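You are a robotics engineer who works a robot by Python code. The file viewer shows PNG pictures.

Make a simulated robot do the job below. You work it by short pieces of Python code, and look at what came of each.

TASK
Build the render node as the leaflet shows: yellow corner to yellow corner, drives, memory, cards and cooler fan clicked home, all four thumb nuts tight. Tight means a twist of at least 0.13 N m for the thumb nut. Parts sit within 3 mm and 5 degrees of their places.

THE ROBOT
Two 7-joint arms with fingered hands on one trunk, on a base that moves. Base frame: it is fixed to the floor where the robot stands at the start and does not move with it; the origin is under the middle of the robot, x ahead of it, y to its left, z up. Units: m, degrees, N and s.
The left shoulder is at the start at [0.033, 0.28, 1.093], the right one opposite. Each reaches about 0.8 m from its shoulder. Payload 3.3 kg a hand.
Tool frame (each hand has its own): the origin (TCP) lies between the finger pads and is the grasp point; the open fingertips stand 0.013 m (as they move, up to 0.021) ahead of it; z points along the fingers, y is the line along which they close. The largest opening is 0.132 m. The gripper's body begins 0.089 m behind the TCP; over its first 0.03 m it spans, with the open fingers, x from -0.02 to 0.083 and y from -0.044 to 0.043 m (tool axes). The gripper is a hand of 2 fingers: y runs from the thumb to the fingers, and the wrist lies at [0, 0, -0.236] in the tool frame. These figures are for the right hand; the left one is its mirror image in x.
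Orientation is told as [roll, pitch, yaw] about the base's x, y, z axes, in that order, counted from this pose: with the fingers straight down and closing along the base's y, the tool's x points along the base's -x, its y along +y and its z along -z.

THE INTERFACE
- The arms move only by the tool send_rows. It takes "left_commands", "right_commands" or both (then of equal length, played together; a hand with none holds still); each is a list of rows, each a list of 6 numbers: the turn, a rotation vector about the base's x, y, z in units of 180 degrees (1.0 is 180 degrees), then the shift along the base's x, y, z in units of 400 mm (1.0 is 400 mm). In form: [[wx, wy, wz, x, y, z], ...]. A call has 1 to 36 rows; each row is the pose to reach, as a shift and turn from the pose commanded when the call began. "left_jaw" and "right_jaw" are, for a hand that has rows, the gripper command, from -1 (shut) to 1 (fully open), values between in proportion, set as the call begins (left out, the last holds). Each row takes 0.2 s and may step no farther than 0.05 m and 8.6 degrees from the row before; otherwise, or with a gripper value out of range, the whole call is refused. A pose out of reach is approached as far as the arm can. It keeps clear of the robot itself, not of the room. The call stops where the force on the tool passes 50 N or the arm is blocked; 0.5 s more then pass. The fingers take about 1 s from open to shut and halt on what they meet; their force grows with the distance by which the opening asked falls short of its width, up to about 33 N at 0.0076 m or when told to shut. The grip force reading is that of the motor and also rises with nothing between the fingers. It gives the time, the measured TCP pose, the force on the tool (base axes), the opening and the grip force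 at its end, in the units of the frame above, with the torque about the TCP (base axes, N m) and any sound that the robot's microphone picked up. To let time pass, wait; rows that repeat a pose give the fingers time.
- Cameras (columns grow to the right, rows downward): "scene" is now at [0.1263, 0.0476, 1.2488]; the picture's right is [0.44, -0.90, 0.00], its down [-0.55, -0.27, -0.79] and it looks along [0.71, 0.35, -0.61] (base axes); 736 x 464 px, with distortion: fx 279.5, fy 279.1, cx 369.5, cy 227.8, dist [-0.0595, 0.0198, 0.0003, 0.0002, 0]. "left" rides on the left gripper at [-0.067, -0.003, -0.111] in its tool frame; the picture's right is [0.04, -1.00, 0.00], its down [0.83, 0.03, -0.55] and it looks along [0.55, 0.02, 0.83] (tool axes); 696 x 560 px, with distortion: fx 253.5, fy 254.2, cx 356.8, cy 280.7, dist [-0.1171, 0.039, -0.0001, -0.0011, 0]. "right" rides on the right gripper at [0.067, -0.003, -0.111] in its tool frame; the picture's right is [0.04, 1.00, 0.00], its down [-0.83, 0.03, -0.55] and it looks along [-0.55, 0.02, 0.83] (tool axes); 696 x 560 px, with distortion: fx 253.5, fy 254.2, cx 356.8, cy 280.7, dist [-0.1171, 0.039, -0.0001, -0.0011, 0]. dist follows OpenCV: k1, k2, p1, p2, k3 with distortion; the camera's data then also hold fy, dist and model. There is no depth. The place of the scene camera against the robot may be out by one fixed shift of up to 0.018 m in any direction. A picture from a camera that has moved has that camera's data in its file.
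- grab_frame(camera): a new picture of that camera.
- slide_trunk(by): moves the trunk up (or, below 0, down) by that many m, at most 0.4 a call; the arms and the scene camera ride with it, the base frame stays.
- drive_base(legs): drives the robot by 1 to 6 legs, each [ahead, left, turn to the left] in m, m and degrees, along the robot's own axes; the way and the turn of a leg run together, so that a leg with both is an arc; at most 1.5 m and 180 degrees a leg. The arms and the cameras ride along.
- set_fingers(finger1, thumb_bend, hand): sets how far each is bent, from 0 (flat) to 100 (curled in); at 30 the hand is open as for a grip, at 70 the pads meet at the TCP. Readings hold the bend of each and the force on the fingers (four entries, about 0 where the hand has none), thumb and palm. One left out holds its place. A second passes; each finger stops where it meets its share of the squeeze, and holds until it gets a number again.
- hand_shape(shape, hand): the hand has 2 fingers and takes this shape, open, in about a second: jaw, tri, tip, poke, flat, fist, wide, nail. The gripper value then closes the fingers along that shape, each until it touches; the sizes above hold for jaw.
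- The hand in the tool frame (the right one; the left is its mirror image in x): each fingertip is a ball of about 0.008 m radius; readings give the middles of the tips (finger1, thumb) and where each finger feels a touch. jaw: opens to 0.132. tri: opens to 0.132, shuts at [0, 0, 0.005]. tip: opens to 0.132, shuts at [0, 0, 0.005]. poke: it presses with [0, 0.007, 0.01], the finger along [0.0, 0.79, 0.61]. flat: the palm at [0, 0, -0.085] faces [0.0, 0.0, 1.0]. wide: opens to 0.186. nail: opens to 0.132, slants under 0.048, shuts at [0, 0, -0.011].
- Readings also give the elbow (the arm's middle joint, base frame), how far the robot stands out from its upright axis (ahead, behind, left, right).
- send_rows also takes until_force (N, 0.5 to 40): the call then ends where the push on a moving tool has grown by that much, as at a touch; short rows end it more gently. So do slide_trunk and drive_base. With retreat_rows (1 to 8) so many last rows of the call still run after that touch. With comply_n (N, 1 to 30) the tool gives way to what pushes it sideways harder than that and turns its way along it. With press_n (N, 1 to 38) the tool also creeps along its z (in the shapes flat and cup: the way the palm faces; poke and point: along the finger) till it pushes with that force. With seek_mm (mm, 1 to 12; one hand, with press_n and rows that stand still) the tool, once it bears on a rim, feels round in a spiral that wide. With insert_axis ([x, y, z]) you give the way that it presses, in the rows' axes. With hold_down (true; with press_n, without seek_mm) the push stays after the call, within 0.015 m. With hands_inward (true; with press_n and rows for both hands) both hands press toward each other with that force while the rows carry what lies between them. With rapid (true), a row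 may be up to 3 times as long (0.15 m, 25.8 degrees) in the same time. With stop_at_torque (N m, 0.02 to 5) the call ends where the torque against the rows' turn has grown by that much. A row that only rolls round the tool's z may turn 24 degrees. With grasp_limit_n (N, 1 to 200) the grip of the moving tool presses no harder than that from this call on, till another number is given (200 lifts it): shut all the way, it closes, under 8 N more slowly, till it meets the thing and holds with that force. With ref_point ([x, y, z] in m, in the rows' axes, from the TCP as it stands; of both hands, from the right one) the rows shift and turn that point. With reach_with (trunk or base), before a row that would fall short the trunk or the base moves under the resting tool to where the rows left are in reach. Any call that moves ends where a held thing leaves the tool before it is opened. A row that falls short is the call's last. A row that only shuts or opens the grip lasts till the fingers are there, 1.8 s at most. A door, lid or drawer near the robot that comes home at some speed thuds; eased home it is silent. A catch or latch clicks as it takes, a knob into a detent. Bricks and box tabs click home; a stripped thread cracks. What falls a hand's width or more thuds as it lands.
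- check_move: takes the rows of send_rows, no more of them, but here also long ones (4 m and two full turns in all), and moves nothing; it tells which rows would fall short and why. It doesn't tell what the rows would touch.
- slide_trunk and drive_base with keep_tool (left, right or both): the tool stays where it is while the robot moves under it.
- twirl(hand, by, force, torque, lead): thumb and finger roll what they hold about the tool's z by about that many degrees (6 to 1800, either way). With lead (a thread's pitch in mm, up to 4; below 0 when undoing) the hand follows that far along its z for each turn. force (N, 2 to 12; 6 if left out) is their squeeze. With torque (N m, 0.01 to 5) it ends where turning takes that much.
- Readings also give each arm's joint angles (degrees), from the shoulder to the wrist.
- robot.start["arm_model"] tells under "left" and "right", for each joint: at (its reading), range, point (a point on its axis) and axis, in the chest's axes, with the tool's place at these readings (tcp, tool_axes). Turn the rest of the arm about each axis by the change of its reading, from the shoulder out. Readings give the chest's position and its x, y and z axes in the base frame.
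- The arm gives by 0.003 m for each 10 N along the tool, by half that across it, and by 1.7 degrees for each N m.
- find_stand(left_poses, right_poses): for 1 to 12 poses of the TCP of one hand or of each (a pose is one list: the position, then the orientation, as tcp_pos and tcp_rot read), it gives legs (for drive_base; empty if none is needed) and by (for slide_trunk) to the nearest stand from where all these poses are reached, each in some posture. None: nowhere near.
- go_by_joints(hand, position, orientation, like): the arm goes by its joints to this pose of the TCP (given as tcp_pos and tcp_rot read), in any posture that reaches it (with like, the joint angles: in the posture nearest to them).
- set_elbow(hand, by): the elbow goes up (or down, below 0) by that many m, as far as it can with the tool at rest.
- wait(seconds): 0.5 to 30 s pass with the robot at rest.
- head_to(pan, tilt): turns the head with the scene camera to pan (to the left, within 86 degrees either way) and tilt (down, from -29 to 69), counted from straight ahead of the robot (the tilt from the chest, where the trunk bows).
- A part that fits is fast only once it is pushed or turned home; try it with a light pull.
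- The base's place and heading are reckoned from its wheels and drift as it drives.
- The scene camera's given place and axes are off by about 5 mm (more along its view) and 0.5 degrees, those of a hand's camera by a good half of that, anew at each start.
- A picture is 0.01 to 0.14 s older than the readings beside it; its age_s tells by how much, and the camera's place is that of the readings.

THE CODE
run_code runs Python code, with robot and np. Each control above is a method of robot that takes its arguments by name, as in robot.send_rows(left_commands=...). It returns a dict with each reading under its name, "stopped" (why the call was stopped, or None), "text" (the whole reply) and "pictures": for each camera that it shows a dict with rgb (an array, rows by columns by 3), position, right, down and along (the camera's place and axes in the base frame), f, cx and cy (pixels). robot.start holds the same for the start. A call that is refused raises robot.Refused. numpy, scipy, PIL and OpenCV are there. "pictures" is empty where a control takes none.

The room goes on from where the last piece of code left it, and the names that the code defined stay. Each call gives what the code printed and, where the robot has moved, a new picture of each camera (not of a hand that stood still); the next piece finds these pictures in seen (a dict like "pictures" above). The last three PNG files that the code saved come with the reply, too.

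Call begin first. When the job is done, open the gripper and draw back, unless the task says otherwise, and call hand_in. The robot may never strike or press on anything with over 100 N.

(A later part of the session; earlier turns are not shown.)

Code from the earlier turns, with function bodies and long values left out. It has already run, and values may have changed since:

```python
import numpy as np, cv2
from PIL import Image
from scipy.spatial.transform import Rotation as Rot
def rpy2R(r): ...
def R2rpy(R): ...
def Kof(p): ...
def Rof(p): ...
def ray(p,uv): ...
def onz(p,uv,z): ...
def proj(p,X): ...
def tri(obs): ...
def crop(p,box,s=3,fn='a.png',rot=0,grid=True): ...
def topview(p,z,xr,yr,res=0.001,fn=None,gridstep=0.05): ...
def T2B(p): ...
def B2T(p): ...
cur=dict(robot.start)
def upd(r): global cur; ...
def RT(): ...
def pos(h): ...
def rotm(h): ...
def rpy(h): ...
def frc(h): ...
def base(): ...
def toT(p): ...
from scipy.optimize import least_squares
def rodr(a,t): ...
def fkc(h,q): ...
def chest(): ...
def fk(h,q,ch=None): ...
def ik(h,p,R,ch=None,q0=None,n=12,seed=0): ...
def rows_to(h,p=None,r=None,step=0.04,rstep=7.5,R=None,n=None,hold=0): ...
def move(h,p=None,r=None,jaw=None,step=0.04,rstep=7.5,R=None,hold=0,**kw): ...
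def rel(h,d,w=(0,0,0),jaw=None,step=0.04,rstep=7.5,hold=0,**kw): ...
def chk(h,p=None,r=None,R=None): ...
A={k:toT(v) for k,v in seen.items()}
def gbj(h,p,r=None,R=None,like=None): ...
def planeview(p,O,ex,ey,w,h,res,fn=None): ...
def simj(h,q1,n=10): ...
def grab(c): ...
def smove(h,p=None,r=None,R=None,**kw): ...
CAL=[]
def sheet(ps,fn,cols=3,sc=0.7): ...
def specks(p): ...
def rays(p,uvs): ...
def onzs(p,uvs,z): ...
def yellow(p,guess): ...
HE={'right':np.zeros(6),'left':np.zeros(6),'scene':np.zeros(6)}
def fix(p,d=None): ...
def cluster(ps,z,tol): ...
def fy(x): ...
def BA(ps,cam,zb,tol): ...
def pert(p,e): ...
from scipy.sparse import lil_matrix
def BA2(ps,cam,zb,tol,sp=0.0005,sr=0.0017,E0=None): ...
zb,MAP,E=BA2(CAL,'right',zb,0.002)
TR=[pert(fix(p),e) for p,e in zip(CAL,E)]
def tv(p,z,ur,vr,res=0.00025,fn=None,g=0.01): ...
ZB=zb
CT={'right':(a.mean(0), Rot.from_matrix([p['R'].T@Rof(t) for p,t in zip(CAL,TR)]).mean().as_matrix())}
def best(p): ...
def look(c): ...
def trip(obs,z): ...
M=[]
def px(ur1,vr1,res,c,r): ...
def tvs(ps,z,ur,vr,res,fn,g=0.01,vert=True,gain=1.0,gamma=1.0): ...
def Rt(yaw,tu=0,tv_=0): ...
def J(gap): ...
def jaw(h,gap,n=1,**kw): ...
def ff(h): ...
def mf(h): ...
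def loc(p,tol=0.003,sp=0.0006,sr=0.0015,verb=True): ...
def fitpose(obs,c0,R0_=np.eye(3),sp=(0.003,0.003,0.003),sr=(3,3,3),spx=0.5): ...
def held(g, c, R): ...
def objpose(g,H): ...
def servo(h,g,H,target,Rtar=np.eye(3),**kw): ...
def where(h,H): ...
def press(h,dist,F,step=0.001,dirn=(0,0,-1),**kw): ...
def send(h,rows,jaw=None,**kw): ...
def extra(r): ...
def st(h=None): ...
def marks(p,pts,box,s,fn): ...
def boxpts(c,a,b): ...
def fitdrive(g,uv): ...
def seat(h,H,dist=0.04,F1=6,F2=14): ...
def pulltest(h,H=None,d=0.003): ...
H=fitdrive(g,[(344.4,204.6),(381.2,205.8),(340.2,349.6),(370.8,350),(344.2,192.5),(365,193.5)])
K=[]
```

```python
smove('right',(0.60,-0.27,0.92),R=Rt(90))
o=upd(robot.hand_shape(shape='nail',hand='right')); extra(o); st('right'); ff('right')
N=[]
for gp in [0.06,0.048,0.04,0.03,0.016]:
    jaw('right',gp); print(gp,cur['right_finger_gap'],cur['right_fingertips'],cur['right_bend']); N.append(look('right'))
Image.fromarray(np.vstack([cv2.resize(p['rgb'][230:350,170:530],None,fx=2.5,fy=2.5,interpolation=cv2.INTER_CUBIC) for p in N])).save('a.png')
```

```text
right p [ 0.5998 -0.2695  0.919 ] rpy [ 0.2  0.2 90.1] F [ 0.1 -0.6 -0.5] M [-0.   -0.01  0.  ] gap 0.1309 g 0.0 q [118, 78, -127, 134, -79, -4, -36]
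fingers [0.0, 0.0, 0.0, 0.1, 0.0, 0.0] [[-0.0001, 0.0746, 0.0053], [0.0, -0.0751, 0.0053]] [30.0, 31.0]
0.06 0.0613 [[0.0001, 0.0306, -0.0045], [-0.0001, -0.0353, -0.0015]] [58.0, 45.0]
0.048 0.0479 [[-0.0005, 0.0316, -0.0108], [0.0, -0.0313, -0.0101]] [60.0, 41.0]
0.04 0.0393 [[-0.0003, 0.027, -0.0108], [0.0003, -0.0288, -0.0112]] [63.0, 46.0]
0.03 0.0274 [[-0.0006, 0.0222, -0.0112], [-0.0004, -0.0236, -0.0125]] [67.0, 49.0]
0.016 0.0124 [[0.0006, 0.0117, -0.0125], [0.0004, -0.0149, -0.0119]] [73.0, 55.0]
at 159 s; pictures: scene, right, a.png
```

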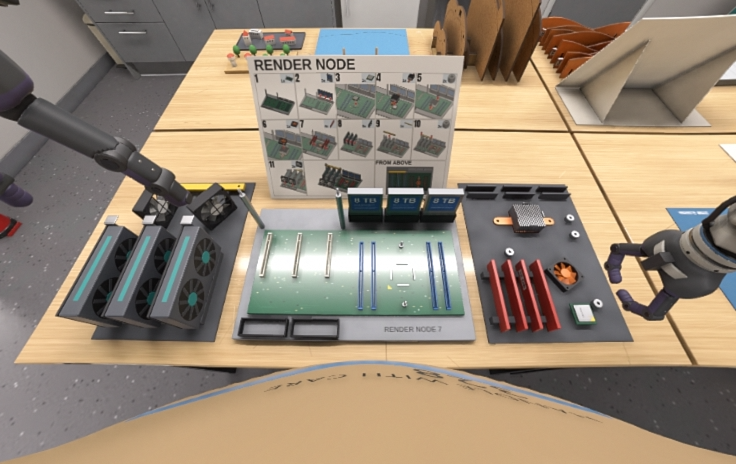

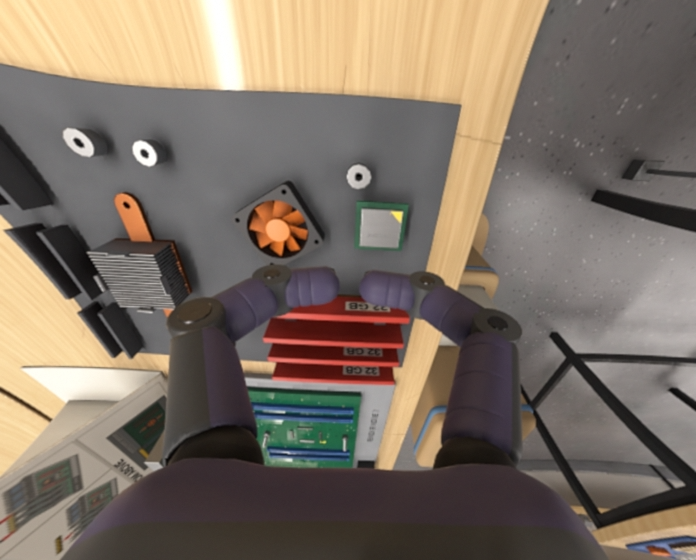

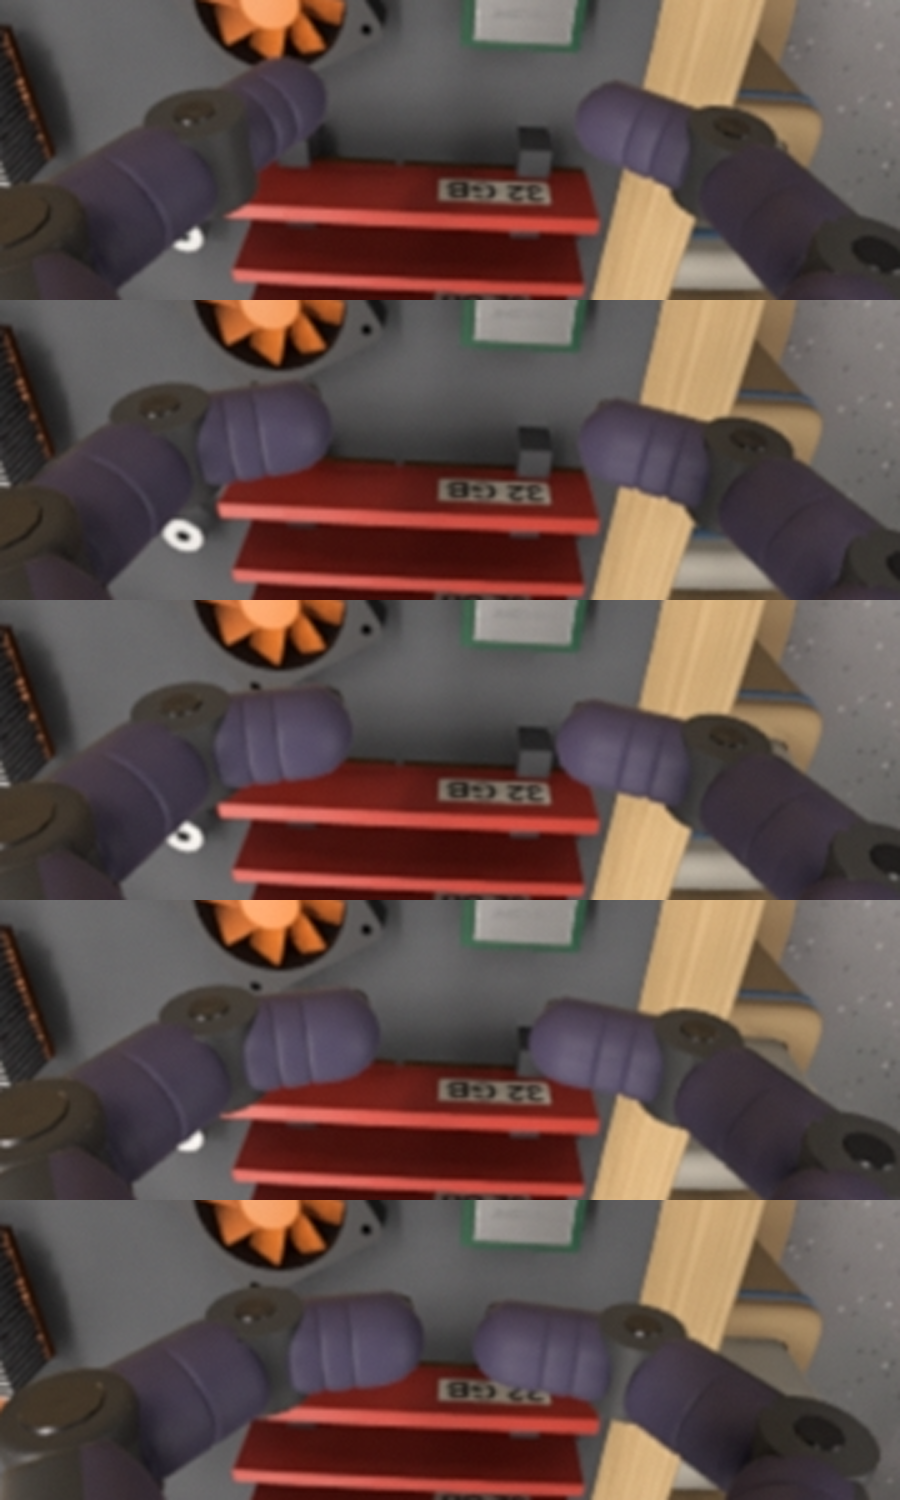

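```python
o=ik('left',np.array([0.66,0.45,1.15]),rpy2R([0,0,0]),q0=np.array([145,35,-125,110,-70,40,-100.])); print(o)
simj('left',o[0][2])
```

```text
[(np.float64(0.0), np.float64(8.8), array([ 155.,   40., -126.,  122.,  -75.,   44., -108.]))]
0.0 tcp [0.604 0.391 1.179] wrist [0.604 0.391 1.415] elbow [0.456 0.569 1.492]
0.1 tcp [0.62  0.446 1.205] wrist [0.587 0.479 1.437] elbow [0.391 0.618 1.468]
0.2 tcp [0.622 0.483 1.211] wrist [0.564 0.555 1.429] elbow [0.347 0.66  1.42 ]
0.3 tcp [0.624 0.493 1.202] wrist [0.554 0.607 1.397] elbow [0.333 0.692 1.36 ]
0.4 tcp [0.632 0.477 1.187] wrist [0.567 0.628 1.357] elbow [0.35  0.712 1.305]
0.5 tcp [0.64  0.441 1.175] wrist [0.597 0.616 1.328] elbow [0.392 0.719 1.269]
0.6 tcp [0.642 0.4   1.166] wrist [0.631 0.581 1.318] elbow [0.445 0.713 1.261]
0.7 tcp [0.639 0.369 1.154] wrist [0.656 0.533 1.324] elbow [0.494 0.696 1.284]
0.8 tcp [0.639 0.363 1.14 ] wrist [0.668 0.487 1.339] elbow [0.525 0.669 1.332]
0.9 tcp [0.647 0.389 1.133] wrist [0.669 0.455 1.359] elbow [0.529 0.635 1.393]
1.0 tcp [0.662 0.447 1.149] wrist [0.661 0.447 1.386] elbow [0.502 0.597 1.454]
at 159 s; pictures: none, as the robot has not moved
```

```python
gbj('left',(0.66,0.45,1.13),(0,0,0),like=[152,40,-126,122,-75,42,-108]); st('left')
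CL=[]
for p,R in [((0.69,0.32,1.03),Rt(0)),((0.67,0.27,0.96),Rt(0)),((0.67,0.25,0.97),Rt(0,0,-20)),((0.65,0.25,0.95),Rt(45)),((0.64,0.25,0.95),Rt(90)),((0.64,0.24,0.97),Rt(90,-20)),((0.65,0.27,0.96),Rt(135)),((0.65,0.28,0.95),Rt(180)),((0.65,0.28,0.95),Rt(180,-15)),((0.65,0.28,0.93),Rt(90)),((0.67,0.30,0.93),Rt(0)),((0.66,0.29,0.96),Rt(-40))]:
    try: smove('left',p,R=R,hold=1)
    except RuntimeError as e: print(p,e); continue
    st('left'); CL.append(grab('left'))
sheet(CL,'a.png',cols=4,sc=0.55)
```

```text
Traceback (most recent call last):
  File "code52", line 2, in <module>
    gbj('left',(0.66,0.45,1.13),(0,0,0),like=[152,40,-126,122,-75,42,-108]); st('left')
    ~~~^^^^^^^^^^^^^^^^^^^^^^^^^^^^^^^^^^^^^^^^^^^^^^^^^^^^^^^^^^^^^^^^^^^^
  File "code11", line 5, in gbj
    o=upd(robot.go_by_joints(hand=h,position=[float(x) for x in T2B(p)],orientation=[float(x) for x in R2rpy(RT()@R)],**kw)); extra(o)
          ~~~~~~~~~~~~~~~~~~^^^^^^^^^^^^^^^^^^^^^^^^^^^^^^^^^^^^^^^^^^^^^^^^^^^^^^^^^^^^^^^^^^^^^^^^^^^^^^^^^^^^^^^^^^^^^^^
Refused: it found no way there; nothing moved
at 159 s; pictures: scene
```

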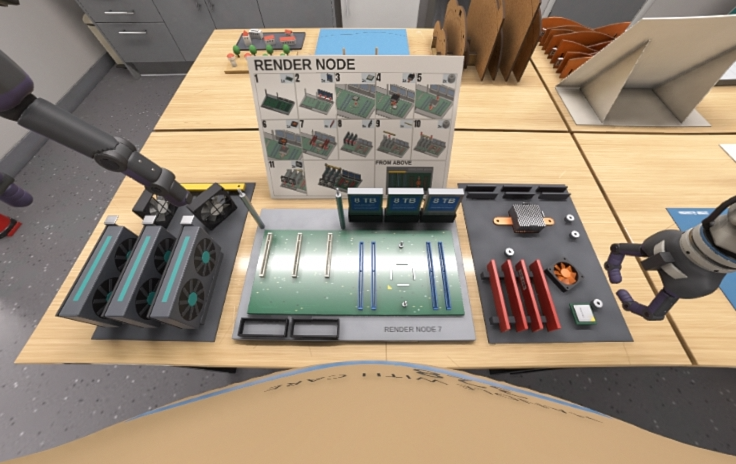

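```python
for p,l in [((0.71,0.38,1.15),[147,26,-122,108,-71,46,-104]),((0.72,0.45,1.13),[143,35,-125,105,-72,42,-110]),((0.70,0.38,1.18),[150,26,-122,105,-71,50,-104])]:
    try:
        gbj('left',p,(0,0,0),like=l); st('left'); break
    except robot.Refused as e: print(p,e)
```

```text
(0.71, 0.38, 1.15) it found no way there; nothing moved
(0.72, 0.45, 1.13) it found no way there; nothing moved
(0.7, 0.38, 1.18) it found no way there; nothing moved
at 159 s; pictures: scene
```

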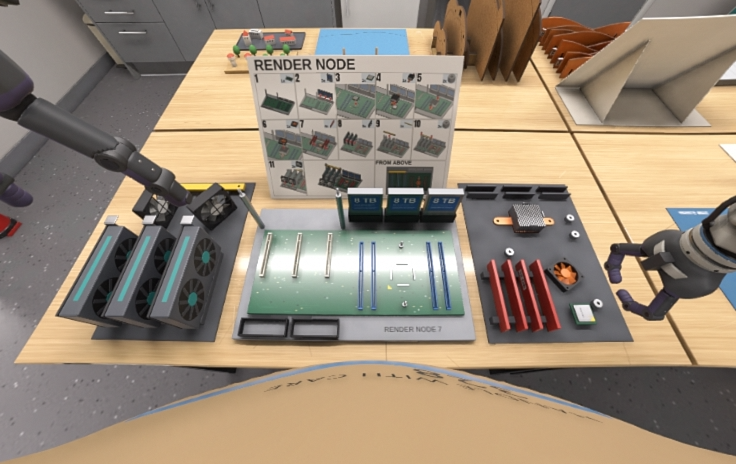

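```python
st('left')
for p in [(0.6,0.6,1.15),(0.55,0.65,1.1),(0.6,0.55,1.08),(0.66,0.45,1.1)]:
    print(p,chk('left',p,(0,0,0)).split('\n')[0])
```

```text
left p [0.6067 0.3924 1.1787] rpy [0.  0.1 0. ] F [ 0.6 -0.4  0.1] M [-0.01  0.03  0.04] gap 0.1321 g 0.1 q [-12, 146, 55, 131, -58, 55, -86]
(0.6, 0.6, 1.15) every row is in reach
(0.55, 0.65, 1.1) every row is in reach
(0.6, 0.55, 1.08) every row is in reach
(0.66, 0.45, 1.1) every row is in reach
at 159 s; pictures: scene
```

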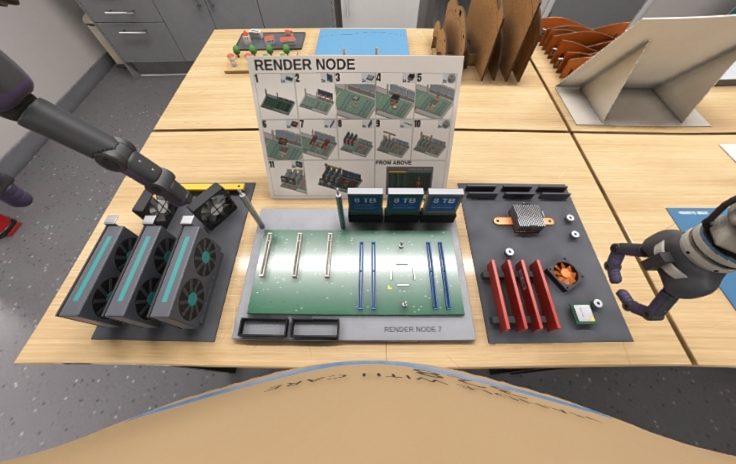

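```python
smove('left',(0.6,0.6,1.15),(0,0,0)); st('left')
o=ik('left',np.array([0.68,0.5,1.12]),rpy2R([0,0,0]),q0=np.array([145,45,-125,110,-70,40,-100.])); print(o)
simj('left',o[0][2],5)
try: gbj('left',(0.68,0.5,1.12),(0,0,0),like=o[0][2]); st('left')
except robot.Refused as e: print(e)
```

```text
left p [0.5994 0.6026 1.1492] rpy [0.  0.1 0. ] F [ 0.4 -0.3  0.8] M [-0.03  0.02 -0.03] gap 0.1321 g 0.1 q [10, 135, 5, 123, -74, 45, -142]
[(np.float64(0.0), np.float64(7.0), array([ 153.,   46., -134.,  118.,  -77.,   37., -120.]))]
0.0 tcp [0.597 0.602 1.151] wrist [0.597 0.602 1.388] elbow [0.381 0.633 1.456]
0.2 tcp [0.589 0.595 1.107] wrist [0.556 0.676 1.326] elbow [0.33  0.693 1.361]
0.4 tcp [0.618 0.523 1.072] wrist [0.59  0.667 1.258] elbow [0.368 0.72  1.274]
0.6 tcp [0.643 0.448 1.069] wrist [0.652 0.6   1.249] elbow [0.454 0.713 1.259]
0.8 tcp [0.659 0.432 1.077] wrist [0.685 0.53  1.291] elbow [0.516 0.678 1.326]
1.0 tcp [0.681 0.501 1.121] wrist [0.679 0.502 1.357] elbow [0.503 0.624 1.43 ]
it found no way there; nothing moved
at 161 s; pictures: scene, left
```

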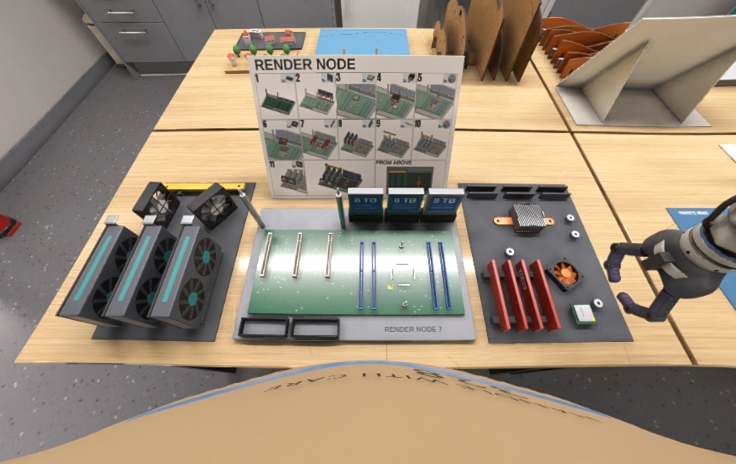

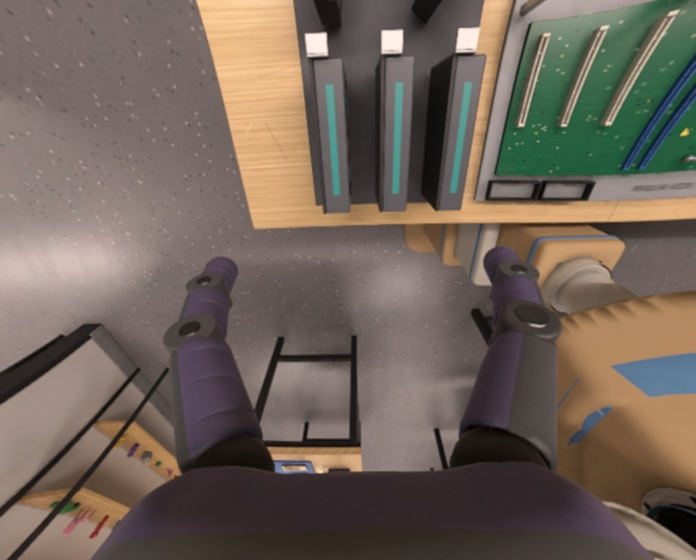

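```python
for P in [(0.66,0.5,1.07),(0.70,0.42,1.07),(0.62,0.55,1.06)]:
    o=ik('left',np.array(P),rpy2R([0,0,0]),q0=np.array([135,45,-125,110,-70,30,-100.])); print(o)
    q0=np.array(cur['left_joint angles']); zs=[fk('left',q0+(o[0][2]-q0)*t)[0][2] for t in np.linspace(0,1,11)]; print(min(zs))
    if min(zs)<1.02: continue
    try: gbj('left',P,(0,0,0),like=o[0][2]); st('left'); break
    except robot.Refused as e: print(e)
```

```text
[(np.float64(0.0), np.float64(7.3), array([ 145.,   53., -130.,  128.,  -77.,   28., -113.]))]
1.0398713037304654
it found no way there; nothing moved
[(np.float64(0.0), np.float64(15.3), array([ 137.,   36., -124.,  119.,  -69.,   30., -102.]))]
1.050681180300405
it found no way there; nothing moved
[(np.float64(0.0), np.float64(0.0), array([ 156.,   65., -138.,  134.,  -84.,   26., -121.]))]
1.032472261619703
left p [0.6213 0.5488 1.0609] rpy [-0.2 -0.1  0.2] F [-0.1 -0.9  0.2] M [-0.03 -0.01 -0.04] gap 0.1321 g 0.1 q [157, 65, -138, 134, -84, 27, -120]
at 166 s; pictures: scene, left
```

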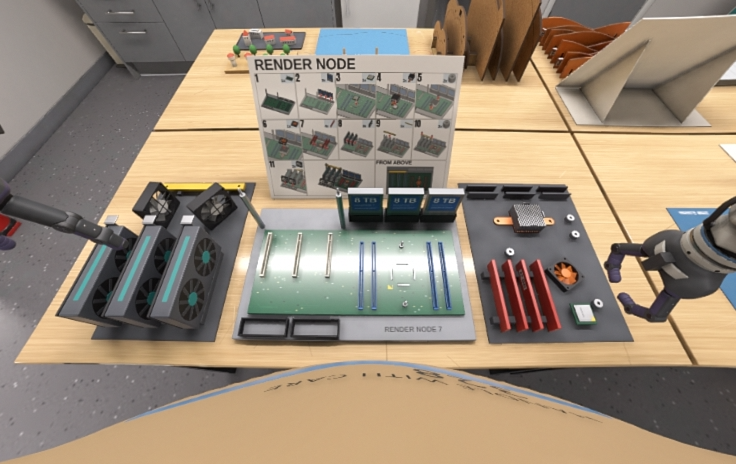

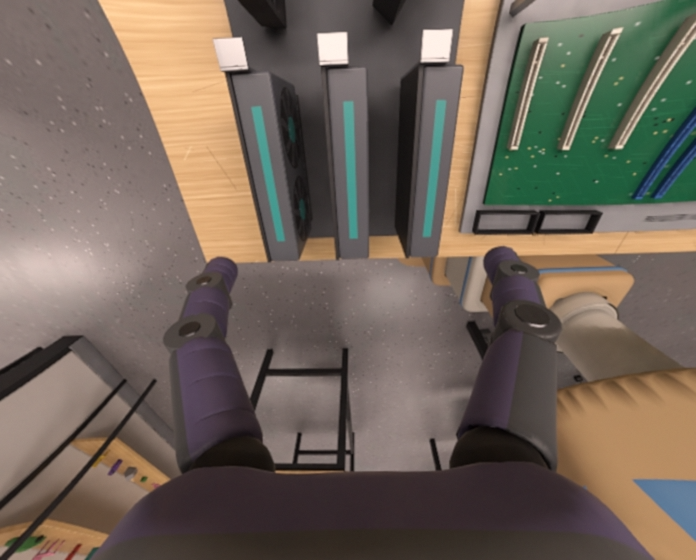

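```python
CL=[]
for p,R in [((0.69,0.32,1.04),Rt(0)),((0.67,0.27,0.96),Rt(0)),((0.67,0.25,0.97),Rt(0,0,-20)),((0.65,0.25,0.95),Rt(45)),((0.64,0.25,0.95),Rt(90)),((0.64,0.24,0.97),Rt(90,-20)),((0.65,0.27,0.96),Rt(135)),((0.65,0.28,0.95),Rt(179)),((0.65,0.28,0.95),Rt(179,-15)),((0.65,0.28,0.93),Rt(90)),((0.67,0.30,0.93),Rt(0)),((0.66,0.29,0.96),Rt(-40))]:
    try: smove('left',p,R=R,hold=1)
    except RuntimeError as e: print(p,e); continue
    st('left'); CL.append(grab('left'))
sheet(CL,'a.png',cols=4,sc=0.55)
```

```text
left p [0.6879 0.3201 1.0401] rpy [ 0.3  0.1 -0.2] F [ 0.4 -1.   0. ] M [0.01 0.02 0.  ] gap 0.1321 g 0.0 q [131, 19, -119, 120, -59, 26, -82]
left p [0.6712 0.2705 0.96  ] rpy [-0.1  0.1 -0.1] F [-0.4 -0.2  0.3] M [ 0.02 -0.03 -0.02] gap 0.1321 g 0.0 q [118, 8, -119, 118, -56, 13, -74]
left p [0.6704 0.2511 0.9683] rpy [  0.1 -19.8  -0.1] F [ 0.1  0.2 -0.1] M [-0.01  0.03  0.  ] gap 0.1321 g 0.1 q [123, -4, -117, 133, -61, -9, -48]
left p [0.6491 0.2489 0.9505] rpy [ 0.2 -0.4 45.1] F [-0.1  0.  -0.7] M [ 0.01 -0.    0.  ] gap 0.1321 g 0.1 q [116, 4, -116, 120, -58, 10, -22]
left p [0.6393 0.251  0.9493] rpy [-0.1  0.  90.2] F [-0.1 -0.1  0.4] M [-0.01 -0.02  0.01] gap 0.1321 g 0.0 q [113, 6, -112, 122, -62, 8, 24]
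left p [0.6413 0.2403 0.9712] rpy [-0.1 19.9 90.2] F [-0.7 -0.3 -0.7] M [-0.03  0.03  0.01] gap 0.1321 g 0.1 q [111, 26, -111, 132, -50, 0, 14]
left p [0.6509 0.269  0.96  ] rpy [  0.2   0.1 135. ] F [-0.2 -0.9 -0.5] M [-0.01 -0.02  0.01] gap 0.1321 g 0.0 q [114, 10, -112, 123, -63, 10, 65]
left p [0.6488 0.2798 0.9494] rpy [ -0.3  -0.2 178.6] F [-0.   0.2  0.4] M [-0.01 -0.06  0.03] gap 0.1321 g 0.0 q [110, 12, -111, 124, -66, 7, 108]
left p [0.6497 0.2811 0.951 ] rpy [ 15.3   0.5 179.2] F [ 0.2 -0.4  0.1] M [ 0.    0.   -0.01] gap 0.1321 g 0.2 q [106, 30, -110, 130, -57, 0, 98]
left p [0.65   0.2785 0.9301] rpy [ 0.1  0.1 90.1] F [ 0.2 -0.1 -0.6] M [ 0.    0.   -0.01] gap 0.1321 g 0.1 q [110, 11, -116, 122, -61, 5, 18]
left p [0.6697 0.3012 0.9291] rpy [-0.1  0.  -0.3] F [-0.5 -0.3  0.3] M [0.02 0.   0.01] gap 0.1321 g 0.1 q [115, 12, -124, 121, -54, 6, -77]
left p [0.6605 0.2906 0.9593] rpy [ -0.1   0.1 -40. ] F [-0.2  0.2  0.6] M [0.   0.01 0.  ] gap 0.1321 g 0.2 q [121, 10, -124, 123, -52, 11, -112]
at 187 s; pictures: scene, left, a.png
```

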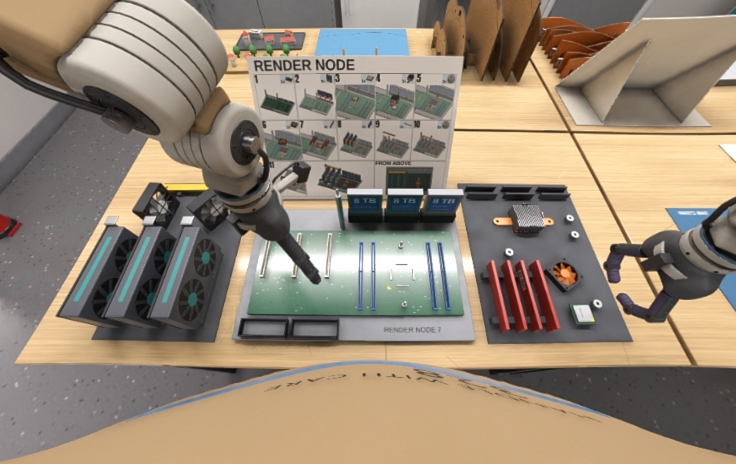

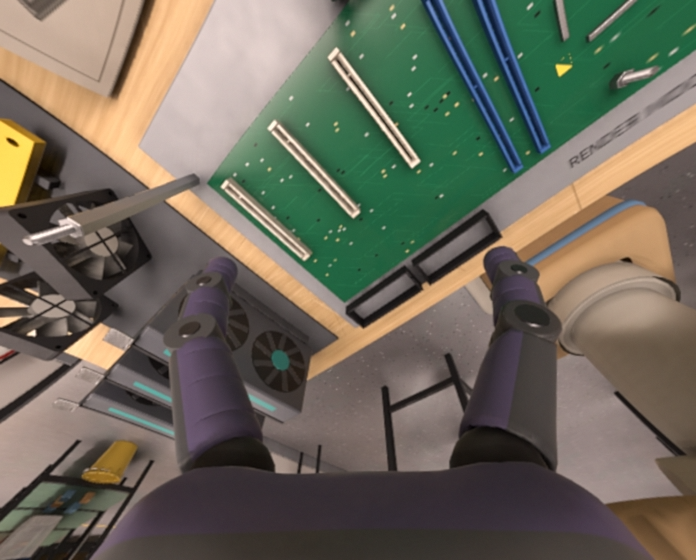

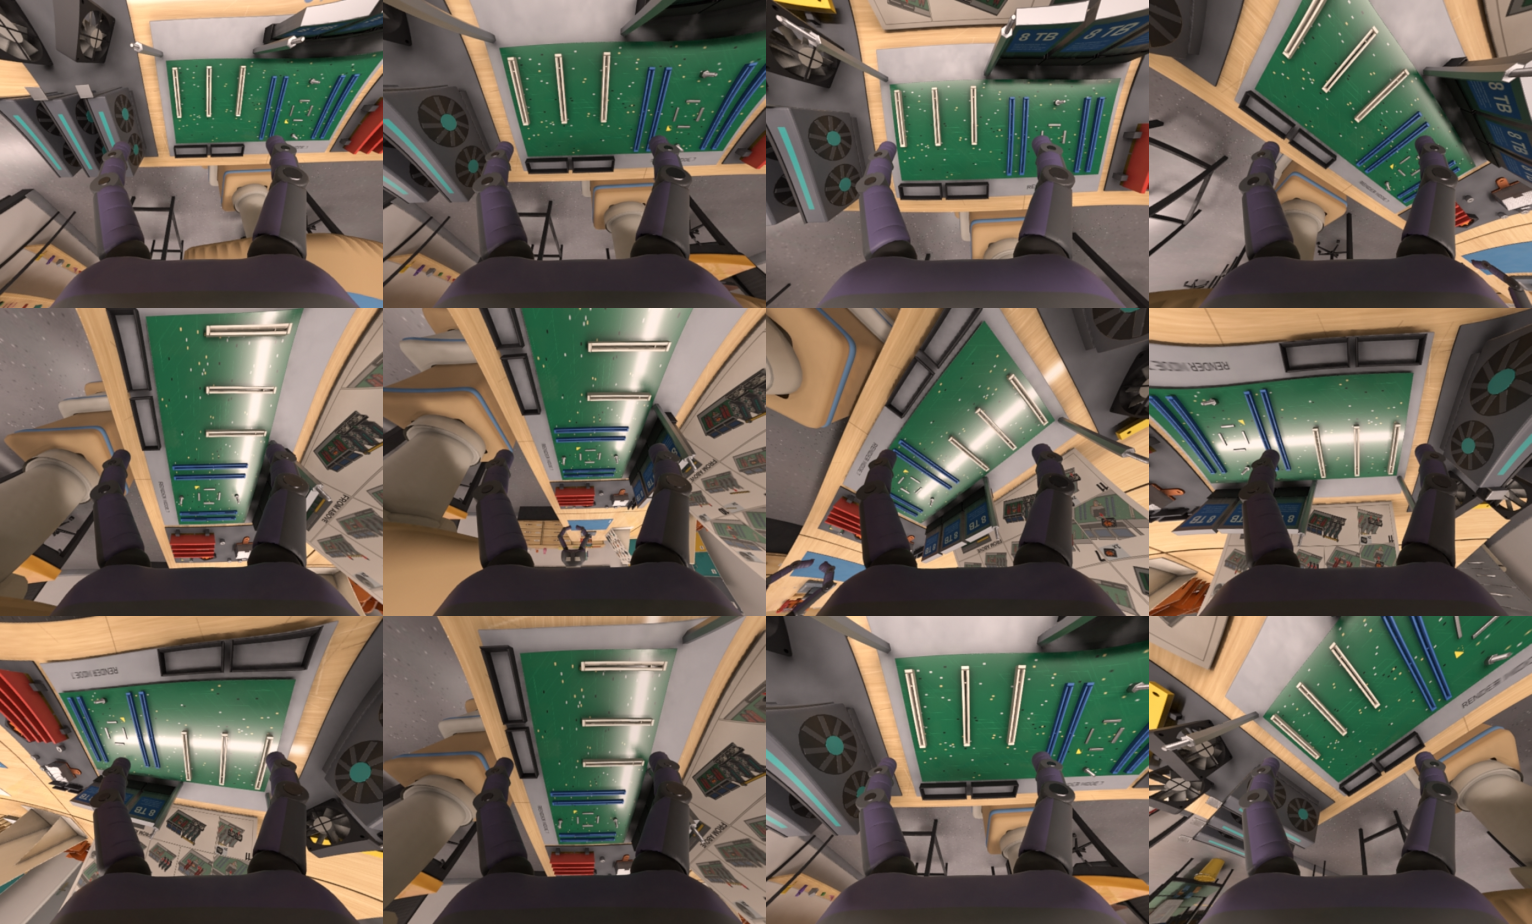

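```python
for p in CL: p['sp']=specks(p)
print([len(p['sp']) for p in CL])
YL=[yellow(p,(0.6333,0.1099,ZB)) for p in CL]
ok=[i for i,y in enumerate(YL) if y is not None]; print(ok)
f=lambda x: np.concatenate([proj(fix(CL[i],x),(0.6333,0.1099,ZB))-YL[i] for i in ok]+[x[:3]/0.003*0.5,x[3:]/0.007*0.5])
o=least_squares(f,np.zeros(6),x_scale=0.001,loss='soft_l1'); print(o.x,o.fun.round(1)); HE['left']=o.x
TL=[loc(fix(p),tol=0.004,sp=0.002,sr=0.005) for p in CL]
```

```text
[64, 66, 52, 43, 24, 20, 17, 15, 14, 25, 56, 47]
[0, 1, 3, 4, 5, 6, 7, 8, 9, 10, 11]
[-0.0015 -0.0016  0.0022 -0.005   0.0032 -0.002 ] [ 0.3  0.1  0.4  0.1  0.5  0.3 -1.8  1.   0.3 -0.4 -0.7 -0.6  0.2  0.4 -0.3 -0.2  1.  -1.   0.  -0.2 -0.5  0.2 -0.3 -0.3  0.4 -0.4  0.2 -0.1]
loc n=61 rms=0.12 [-0.37  1.03  4.97] [ 0.12 -0.26  0.29]
loc n=56 rms=0.15 [-1.04  0.37  3.95] [ 0.19 -0.38  0.36]
loc n=43 rms=0.13 [-1.9   0.01  4.85] [-0.05 -0.32  0.39]
loc n=38 rms=0.12 [-1.07  0.52  4.16] [ 0.19 -0.16  0.45]
loc n=22 rms=0.16 [-3.26 -0.64  4.14] [0.3  0.04 0.45]
loc n=17 rms=0.42 [-2.42  1.47  5.24] [ 0.5  -0.17  0.56]
loc n=17 rms=0.17 [-2.06  1.26  3.16] [0.05 0.14 0.27]
loc n=13 rms=0.14 [-0.09  1.26  3.03] [-0.1   0.37  0.35]
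loc n=14 rms=0.12 [-1.12  1.71  2.67] [-0.16  0.21  0.26]
loc n=21 rms=0.18 [-1.58  1.2   2.55] [0.21 0.01 0.64]
loc n=49 rms=0.11 [-1.61  1.03  1.99] [-0.   -0.38  0.38]
loc n=39 rms=0.11 [-1.23  1.69  2.33] [-0.18 -0.33  0.33]
at 187 s; pictures: none, as the robot has not moved
```

```python
def fitHE(raws,trues,glob=True):
    def f(x):
        out=[]
        for p,t in zip(raws,trues):
            q=fix(p,x[:6]); out+=list((q['position']+x[6:9]-t['position'])/0.0006)+list(Rot.from_matrix(Rof(q)@Rof(t).T).as_rotvec()/0.0012)
        return np.r_[out,x[:3]/0.003,x[3:6]/0.007,x[6:9]/(0.002 if glob else 1e-6)]
    o=least_squares(f,np.zeros(9),x_scale=0.001,loss='soft_l1'); print('HE',(o.x[:3]*1000).round(2),np.degrees(o.x[3:6]).round(2),'glob',(o.x[6:]*1000).round(2),'rms',np.sqrt((o.fun**2).mean())); return o.x
x=fitHE(CL,TL); HE['left']=x[:6]
TL=[loc(fix(p),tol=0.003,sp=0.0015,sr=0.002) for p in CL]
x=fitHE(CL,TL); HE['left']=x[:6]
a=np.array([p['R'].T@(t['position']-x[6:9]-p['tcp']) for p,t in zip(CL,TL)]); print(a.mean(0),a.std(0))
CT['left']=(a.mean(0), Rot.from_matrix([p['R'].T@Rof(t) for p,t in zip(CL,TL)]).mean().as_matrix())
print(CT)
```

```text
HE [-1.58 -0.31  0.27] [ 0.02  0.33 -0.47] glob [-1.29  0.88  1.22] rms 1.4755780949280048
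loc n=61 rms=0.12 [-0.42  1.02  2.66] [ 0.06  0.03 -0.08]
loc n=56 rms=0.15 [-0.99  0.35  1.62] [ 0.12 -0.07 -0.01]
loc n=43 rms=0.13 [-1.11 -0.02  2.69] [ 0.02 -0.02  0.02]
loc n=38 rms=0.12 [-1.04  0.52  1.87] [-0.06  0.    0.07]
loc: few matches 1
loc n=17 rms=0.43 [-1.32  0.99  2.83] [ 0.13 -0.08  0.21]
loc n=17 rms=0.18 [-1.55  1.25  0.98] [-0.1   0.01 -0.09]
loc n=13 rms=0.14 [-0.15  1.27  0.74] [-0.03  0.06 -0.02]
loc n=14 rms=0.13 [-0.86  1.    0.66] [-0.05 -0.1  -0.02]
loc n=21 rms=0.19 [-1.38  1.06  0.36] [-0.04 -0.02  0.27]
loc n=49 rms=0.11 [-1.55  0.99 -0.32] [-0.06 -0.08  0.01]
loc n=39 rms=0.11 [-1.21  1.63  0.01] [-0.03 -0.05 -0.04]
HE [-1.43 -0.06  0.19] [ 0.03  0.31 -0.47] glob [-0.97  0.94  0.81] rms 1.1517334970890247
[-0.0669 -0.0011 -0.1106] [0.0013 0.0013 0.0009]
{'right': (array([ 0.0687, -0.0009, -0.1126]), array([[ 0.0535, -0.831 , -0.5537],
       [ 0.9986,  0.0473,  0.0256],
       [ 0.0049, -0.5543,  0.8323]])), 'left': (array([-0.0669, -0.0011, -0.1106]), array([[ 0.0312,  0.833 ,  0.5524],
       [-0.9995,  0.0262,  0.017 ],
       [-0.0003, -0.5527,  0.8334]]))}
at 187 s; pictures: none, as the robot has not moved
```

```python
TL=[loc(fix(p),tol=0.004,sp=0.002,sr=0.003,verb=False) for p in CL]
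ALL=CAL+CL; T0=TR+TL
for t,p in zip(T0,ALL): t['sp']=p['sp']
tr=cluster(T0,ZB,0.0012); n=len(tr); m=len(ALL); print(n)
obs={}
for k,(c,l) in enumerate(tr):
    for i,uv in l: obs.setdefault(i,[]).append((k,uv))
obs={i:(np.array([a for a,b in v]),np.array([b for a,b in v])) for i,v in obs.items()}
nomT={c:(np.mean([p['R'].T@(p['position']-p['tcp']) for p in ps],0),Rot.from_matrix([p['R'].T@Rof(p) for p in ps]).mean().as_matrix()) for c,ps in [('right',CAL),('left',CL)]}
print(nomT['right'][0],nomT['left'][0])
def fj(x):
    he={'right':x[:6],'left':x[6:12]}; z=x[12]; gl=x[13:16]; E=x[16:16+6*m].reshape(m,6); X=np.c_[x[16+6*m:].reshape(-1,2),np.full(n,z)]; out=[]
    for i in range(m):
        t=pert(T0[i],E[i]); k,uv=obs[i]; out.append(((proj(t,X[k])-uv)/0.15).ravel())
        q=fix(ALL[i],he[ALL[i]['cam']]); g_=gl if ALL[i]['cam']=='left' else 0
        out.append((q['position']+g_-t['position'])/0.0006); out.append(Rot.from_matrix(Rof(q)@Rof(t).T).as_rotvec()/0.001)
    out+= [x[0:3]/0.003,x[6:9]/0.003,gl/0.001]
    return np.concatenate(out)
x0=np.r_[HE['right'],HE['left'],ZB,np.zeros(3),np.zeros(6*m),np.array([t[0] for t in tr]).ravel()]
Sp=lil_matrix((len(fj(x0)),len(x0)),dtype=int); r_=0
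for i in range(m):
    k,uv=obs[i]
    for kk in k:
        Sp[r_:r_+2,12]=1; Sp[r_:r_+2,16+6*i:22+6*i]=1; Sp[r_:r_+2,16+6*m+2*kk:18+6*m+2*kk]=1; r_+=2
    Sp[r_:r_+6,:16]=1; Sp[r_:r_+6,16+6*i:22+6*i]=1; r_+=6
Sp[r_:,:16]=1
from scipy.optimize._numdiff import approx_derivative, group_columns
grp=group_columns(Sp)
jac=lambda x: approx_derivative(fj,x,sparsity=(Sp,grp),abs_step=1e-6,method='2-point').toarray()
o=least_squares(fj,x0,jac=jac,x_scale=0.001,loss='soft_l1',max_nfev=25); xj=o.x
print('HEr',(xj[:3]*1000).round(2),np.degrees(xj[3:6]).round(2),'HEl',(xj[6:9]*1000).round(2),np.degrees(xj[9:12]).round(2),'z',xj[12],'gl',xj[13:16]*1000)
MAP2=xj[16+6*m:].reshape(-1,2); D=np.linalg.norm(MAP[:,None]-MAP2[None],axis=2); j=D.argmin(1); ok=D.min(1)<0.002
A_,_=cv2.estimateAffinePartial2D(MAP[ok]*1000,MAP2[j[ok]]*1000); print(A_,(MAP2[j[ok]]-MAP[ok]).mean(0)*1000)
E=xj[16:16+6*m].reshape(m,6); T1=[pert(t,e) for t,e in zip(T0,E)]
for p,t in zip(ALL,T1): print(p['cam'],((t['position']-fix(p,xj[:6] if p['cam']=='right' else xj[6:12])['position'])*1000).round(1))
```

```text
76
[ 0.0669 -0.0026 -0.1105] [-0.0669 -0.0026 -0.1107]
HEr [ 2.09 -0.18 -1.27] [-0.1  -0.01 -0.51] HEl [-1.26  0.4   0.6 ] [ 0.05  0.18 -0.24] z 0.8417667092803451 gl [ 0.1745 -1.231   0.1105]
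[[ 0.9906  0.0039  6.1444]
 [-0.0039  0.9906  3.2639]] [ 0.1932 -0.5544]
right [-0.9 -0.4 -0.4]
right [-0.4  0.1  0.3]
right [-0.2 -1.  -0.2]
right [ 0.3 -0.2  0.6]
right [ 0.4 -0.4 -1.7]
right [-0.1  0.5  0.4]
right [-0.3 -0.9  0.2]
right [ 0.2 -0.4 -0.2]
right [ 0.4  0.7 -0.6]
right [-1.4  0.6  0.3]
right [ 1.   0.6 -0.2]
right [0.1 0.  0.2]
right [0.2 1.3 0.2]
left [ 0.7 -1.4  0.5]
left [ 0.3 -1.6  0.2]
left [ 0.3 -1.8  1.4]
left [ 0.2 -1.2  0.7]
left [-1.7 -2.3  0.8]
left [ 0.1 -0.8  0.9]
left [-0.3 -0.9 -0. ]
left [ 0.9 -0.9 -0.3]
left [ 0.5 -1.5 -0.2]
left [ 0.  -1.1 -0.4]
left [-0.  -1.3 -1.4]
left [ 0.2 -0.6 -1.3]
at 187 s; pictures: none, as the robot has not moved
```

```python
HE['right']=xj[:6].copy(); HE['left']=xj[6:12].copy(); ZB=xj[12]; MAP=MAP2.copy()
TR=T1[:len(CAL)]; TL=T1[len(CAL):]
for c in ['right','left']:
    t0,Rn=nomT[c]; CT[c]=(t0+Rn@HE[c][:3],Rn@Rot.from_rotvec(HE[c][3:]).as_matrix())
print(CT['right'][0],CT['left'][0])
tvs([TR[11],TR[8],TR[10]],ZB+0.003,(0.585,0.74),(0.035,0.125),0.0002,'a.png',vert=False)
tv(TL[10],ZB+0.011,(0.53,0.8),(0.15,0.42),0.00025,'b.png')
tv(TL[7],ZB+0.011,(0.53,0.8),(0.15,0.42),0.00025,'c.png');
```

```text
[ 0.0678 -0.0005 -0.1115] [-0.0663 -0.0013 -0.1104]
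at 187 s; pictures: a.png, b.png, c.png
```

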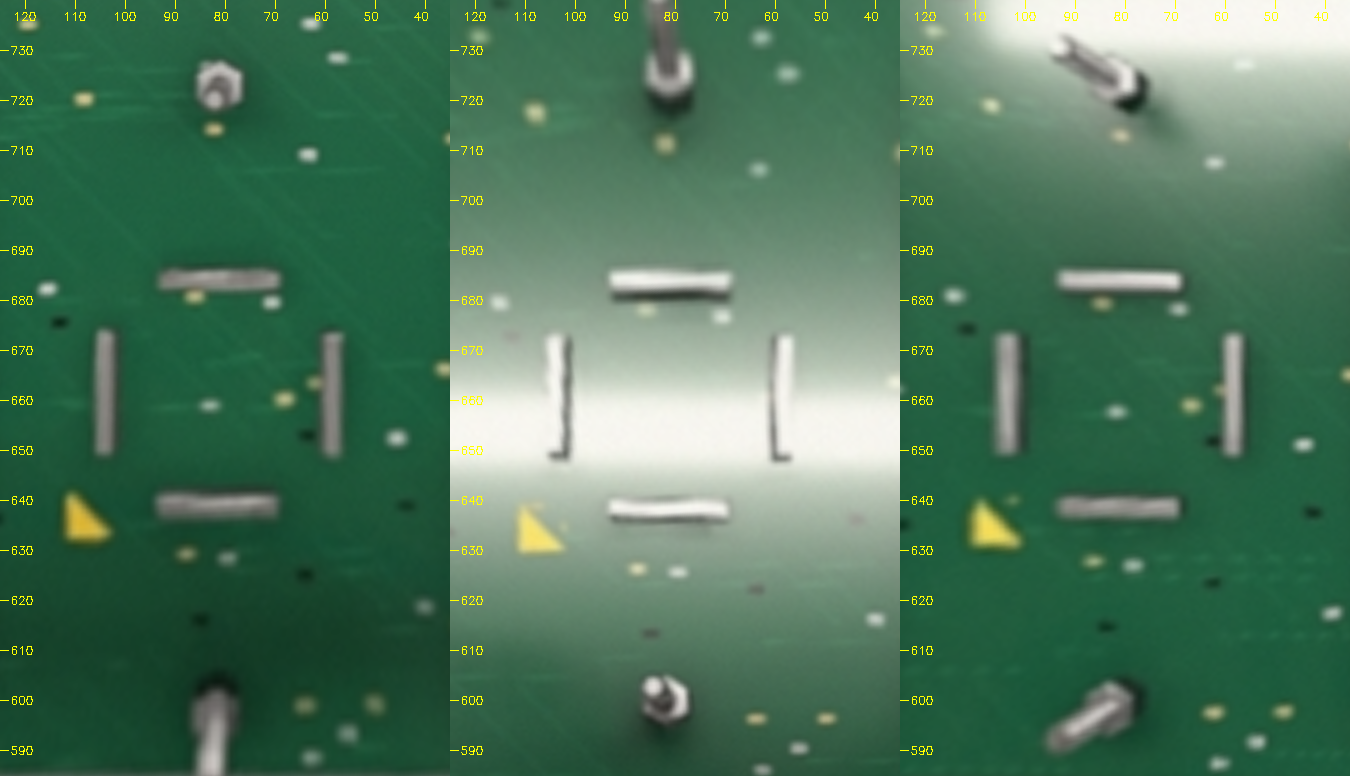

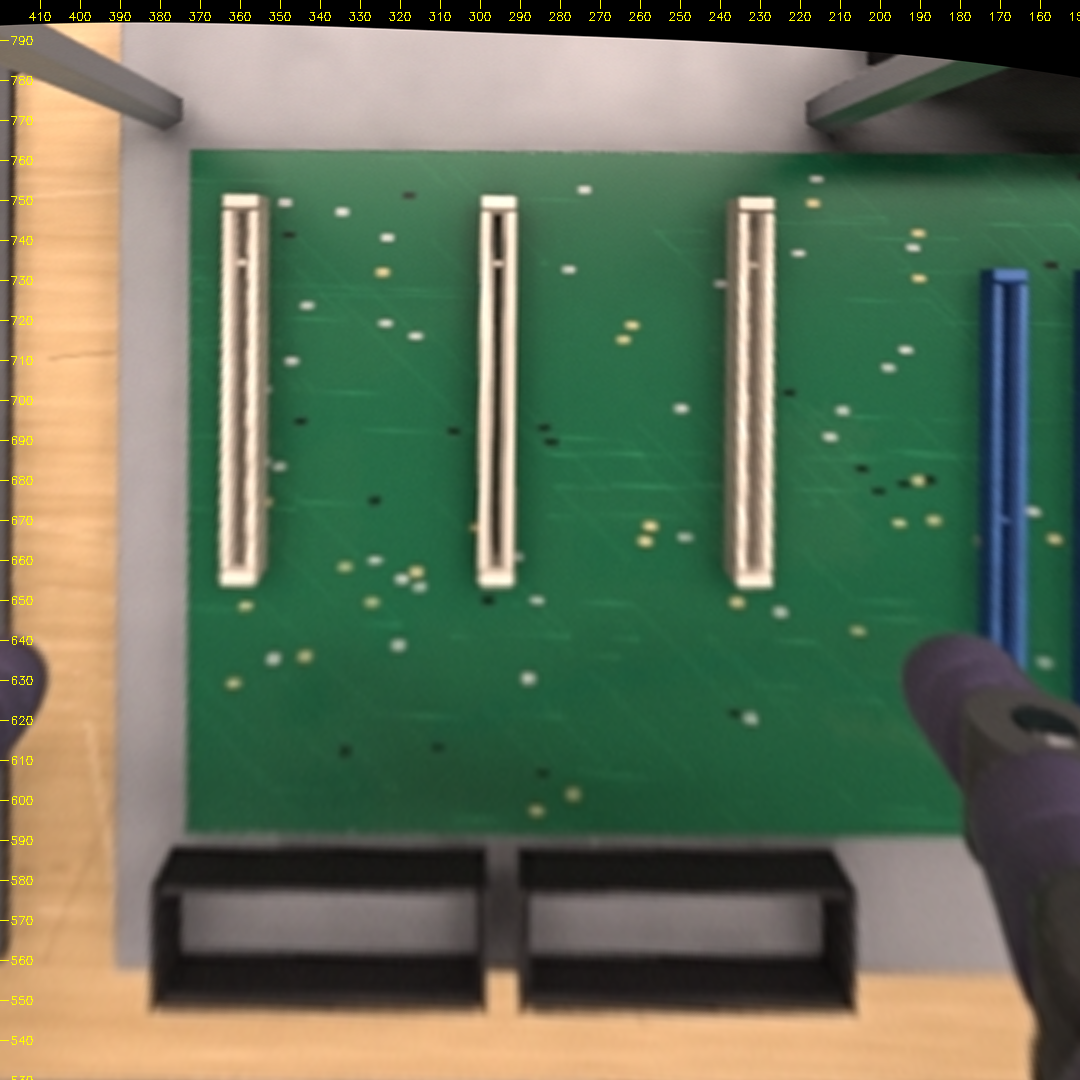

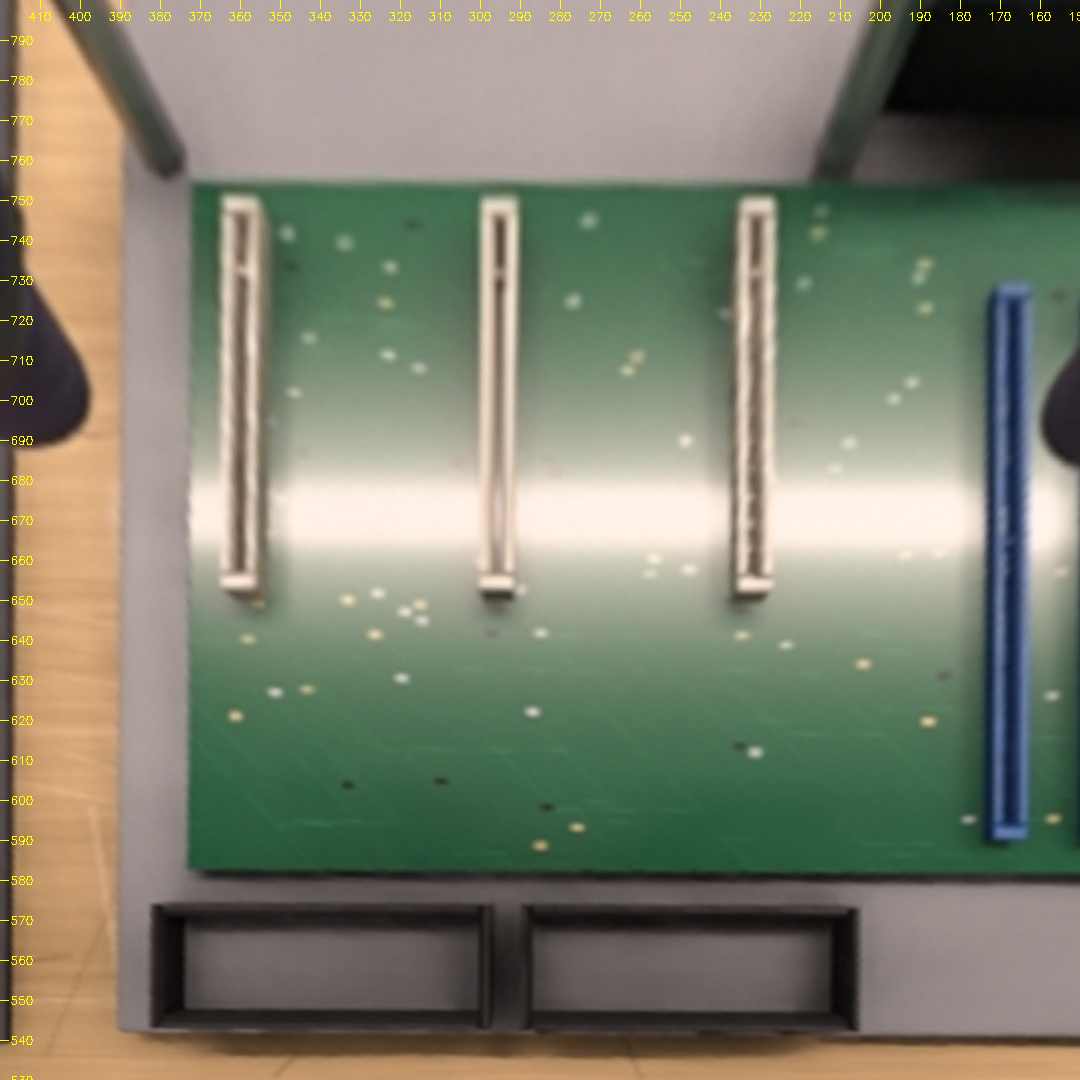

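```python
smove('left',(0.64,0.27,0.98),R=Rt(30)); smove('left',(0.63,0.22,0.98),R=Rt(90,-20))
smove('left',(0.62,0.12,0.97),R=Rt(90,-50)); st('left')
smove('right',(0.62,-0.15,0.99),R=Rt(90),jaw=J(0.04)); smove('right',(0.62,0.04,0.99),R=Rt(90),hold=1); st('right')
g=look('left'); print(g['position']); ff('right')
crop(g,(270,180,450,340),6,'a.png',rot=2,grid=False)
```

```text
left p [0.62   0.1204 0.9686] rpy [-0.3 49.9 89.7] F [-0.  -0.1 -0.1] M [ 0.04 -0.    0.  ] gap 0.1321 g 0.1 q [87, 29, -110, 129, -23, -17, -7]
right p [0.6216 0.042  0.9896] rpy [ 0.   0.  90.1] F [0.2 0.  0.2] M [-0.01  0.06 -0.02] gap 0.0381 g 0.1 q [118, 8, -106, 128, -64, 14, 29]
[0.6201 0.2493 0.9901]
fingers [0.0, 0.0, 0.0, 0.0, 0.0, 0.1] [[0.0003, 0.0276, -0.0111], [0.0006, -0.0289, -0.0113]] [62.0, 44.0]
at 197 s; pictures: scene, right, left, a.png
```

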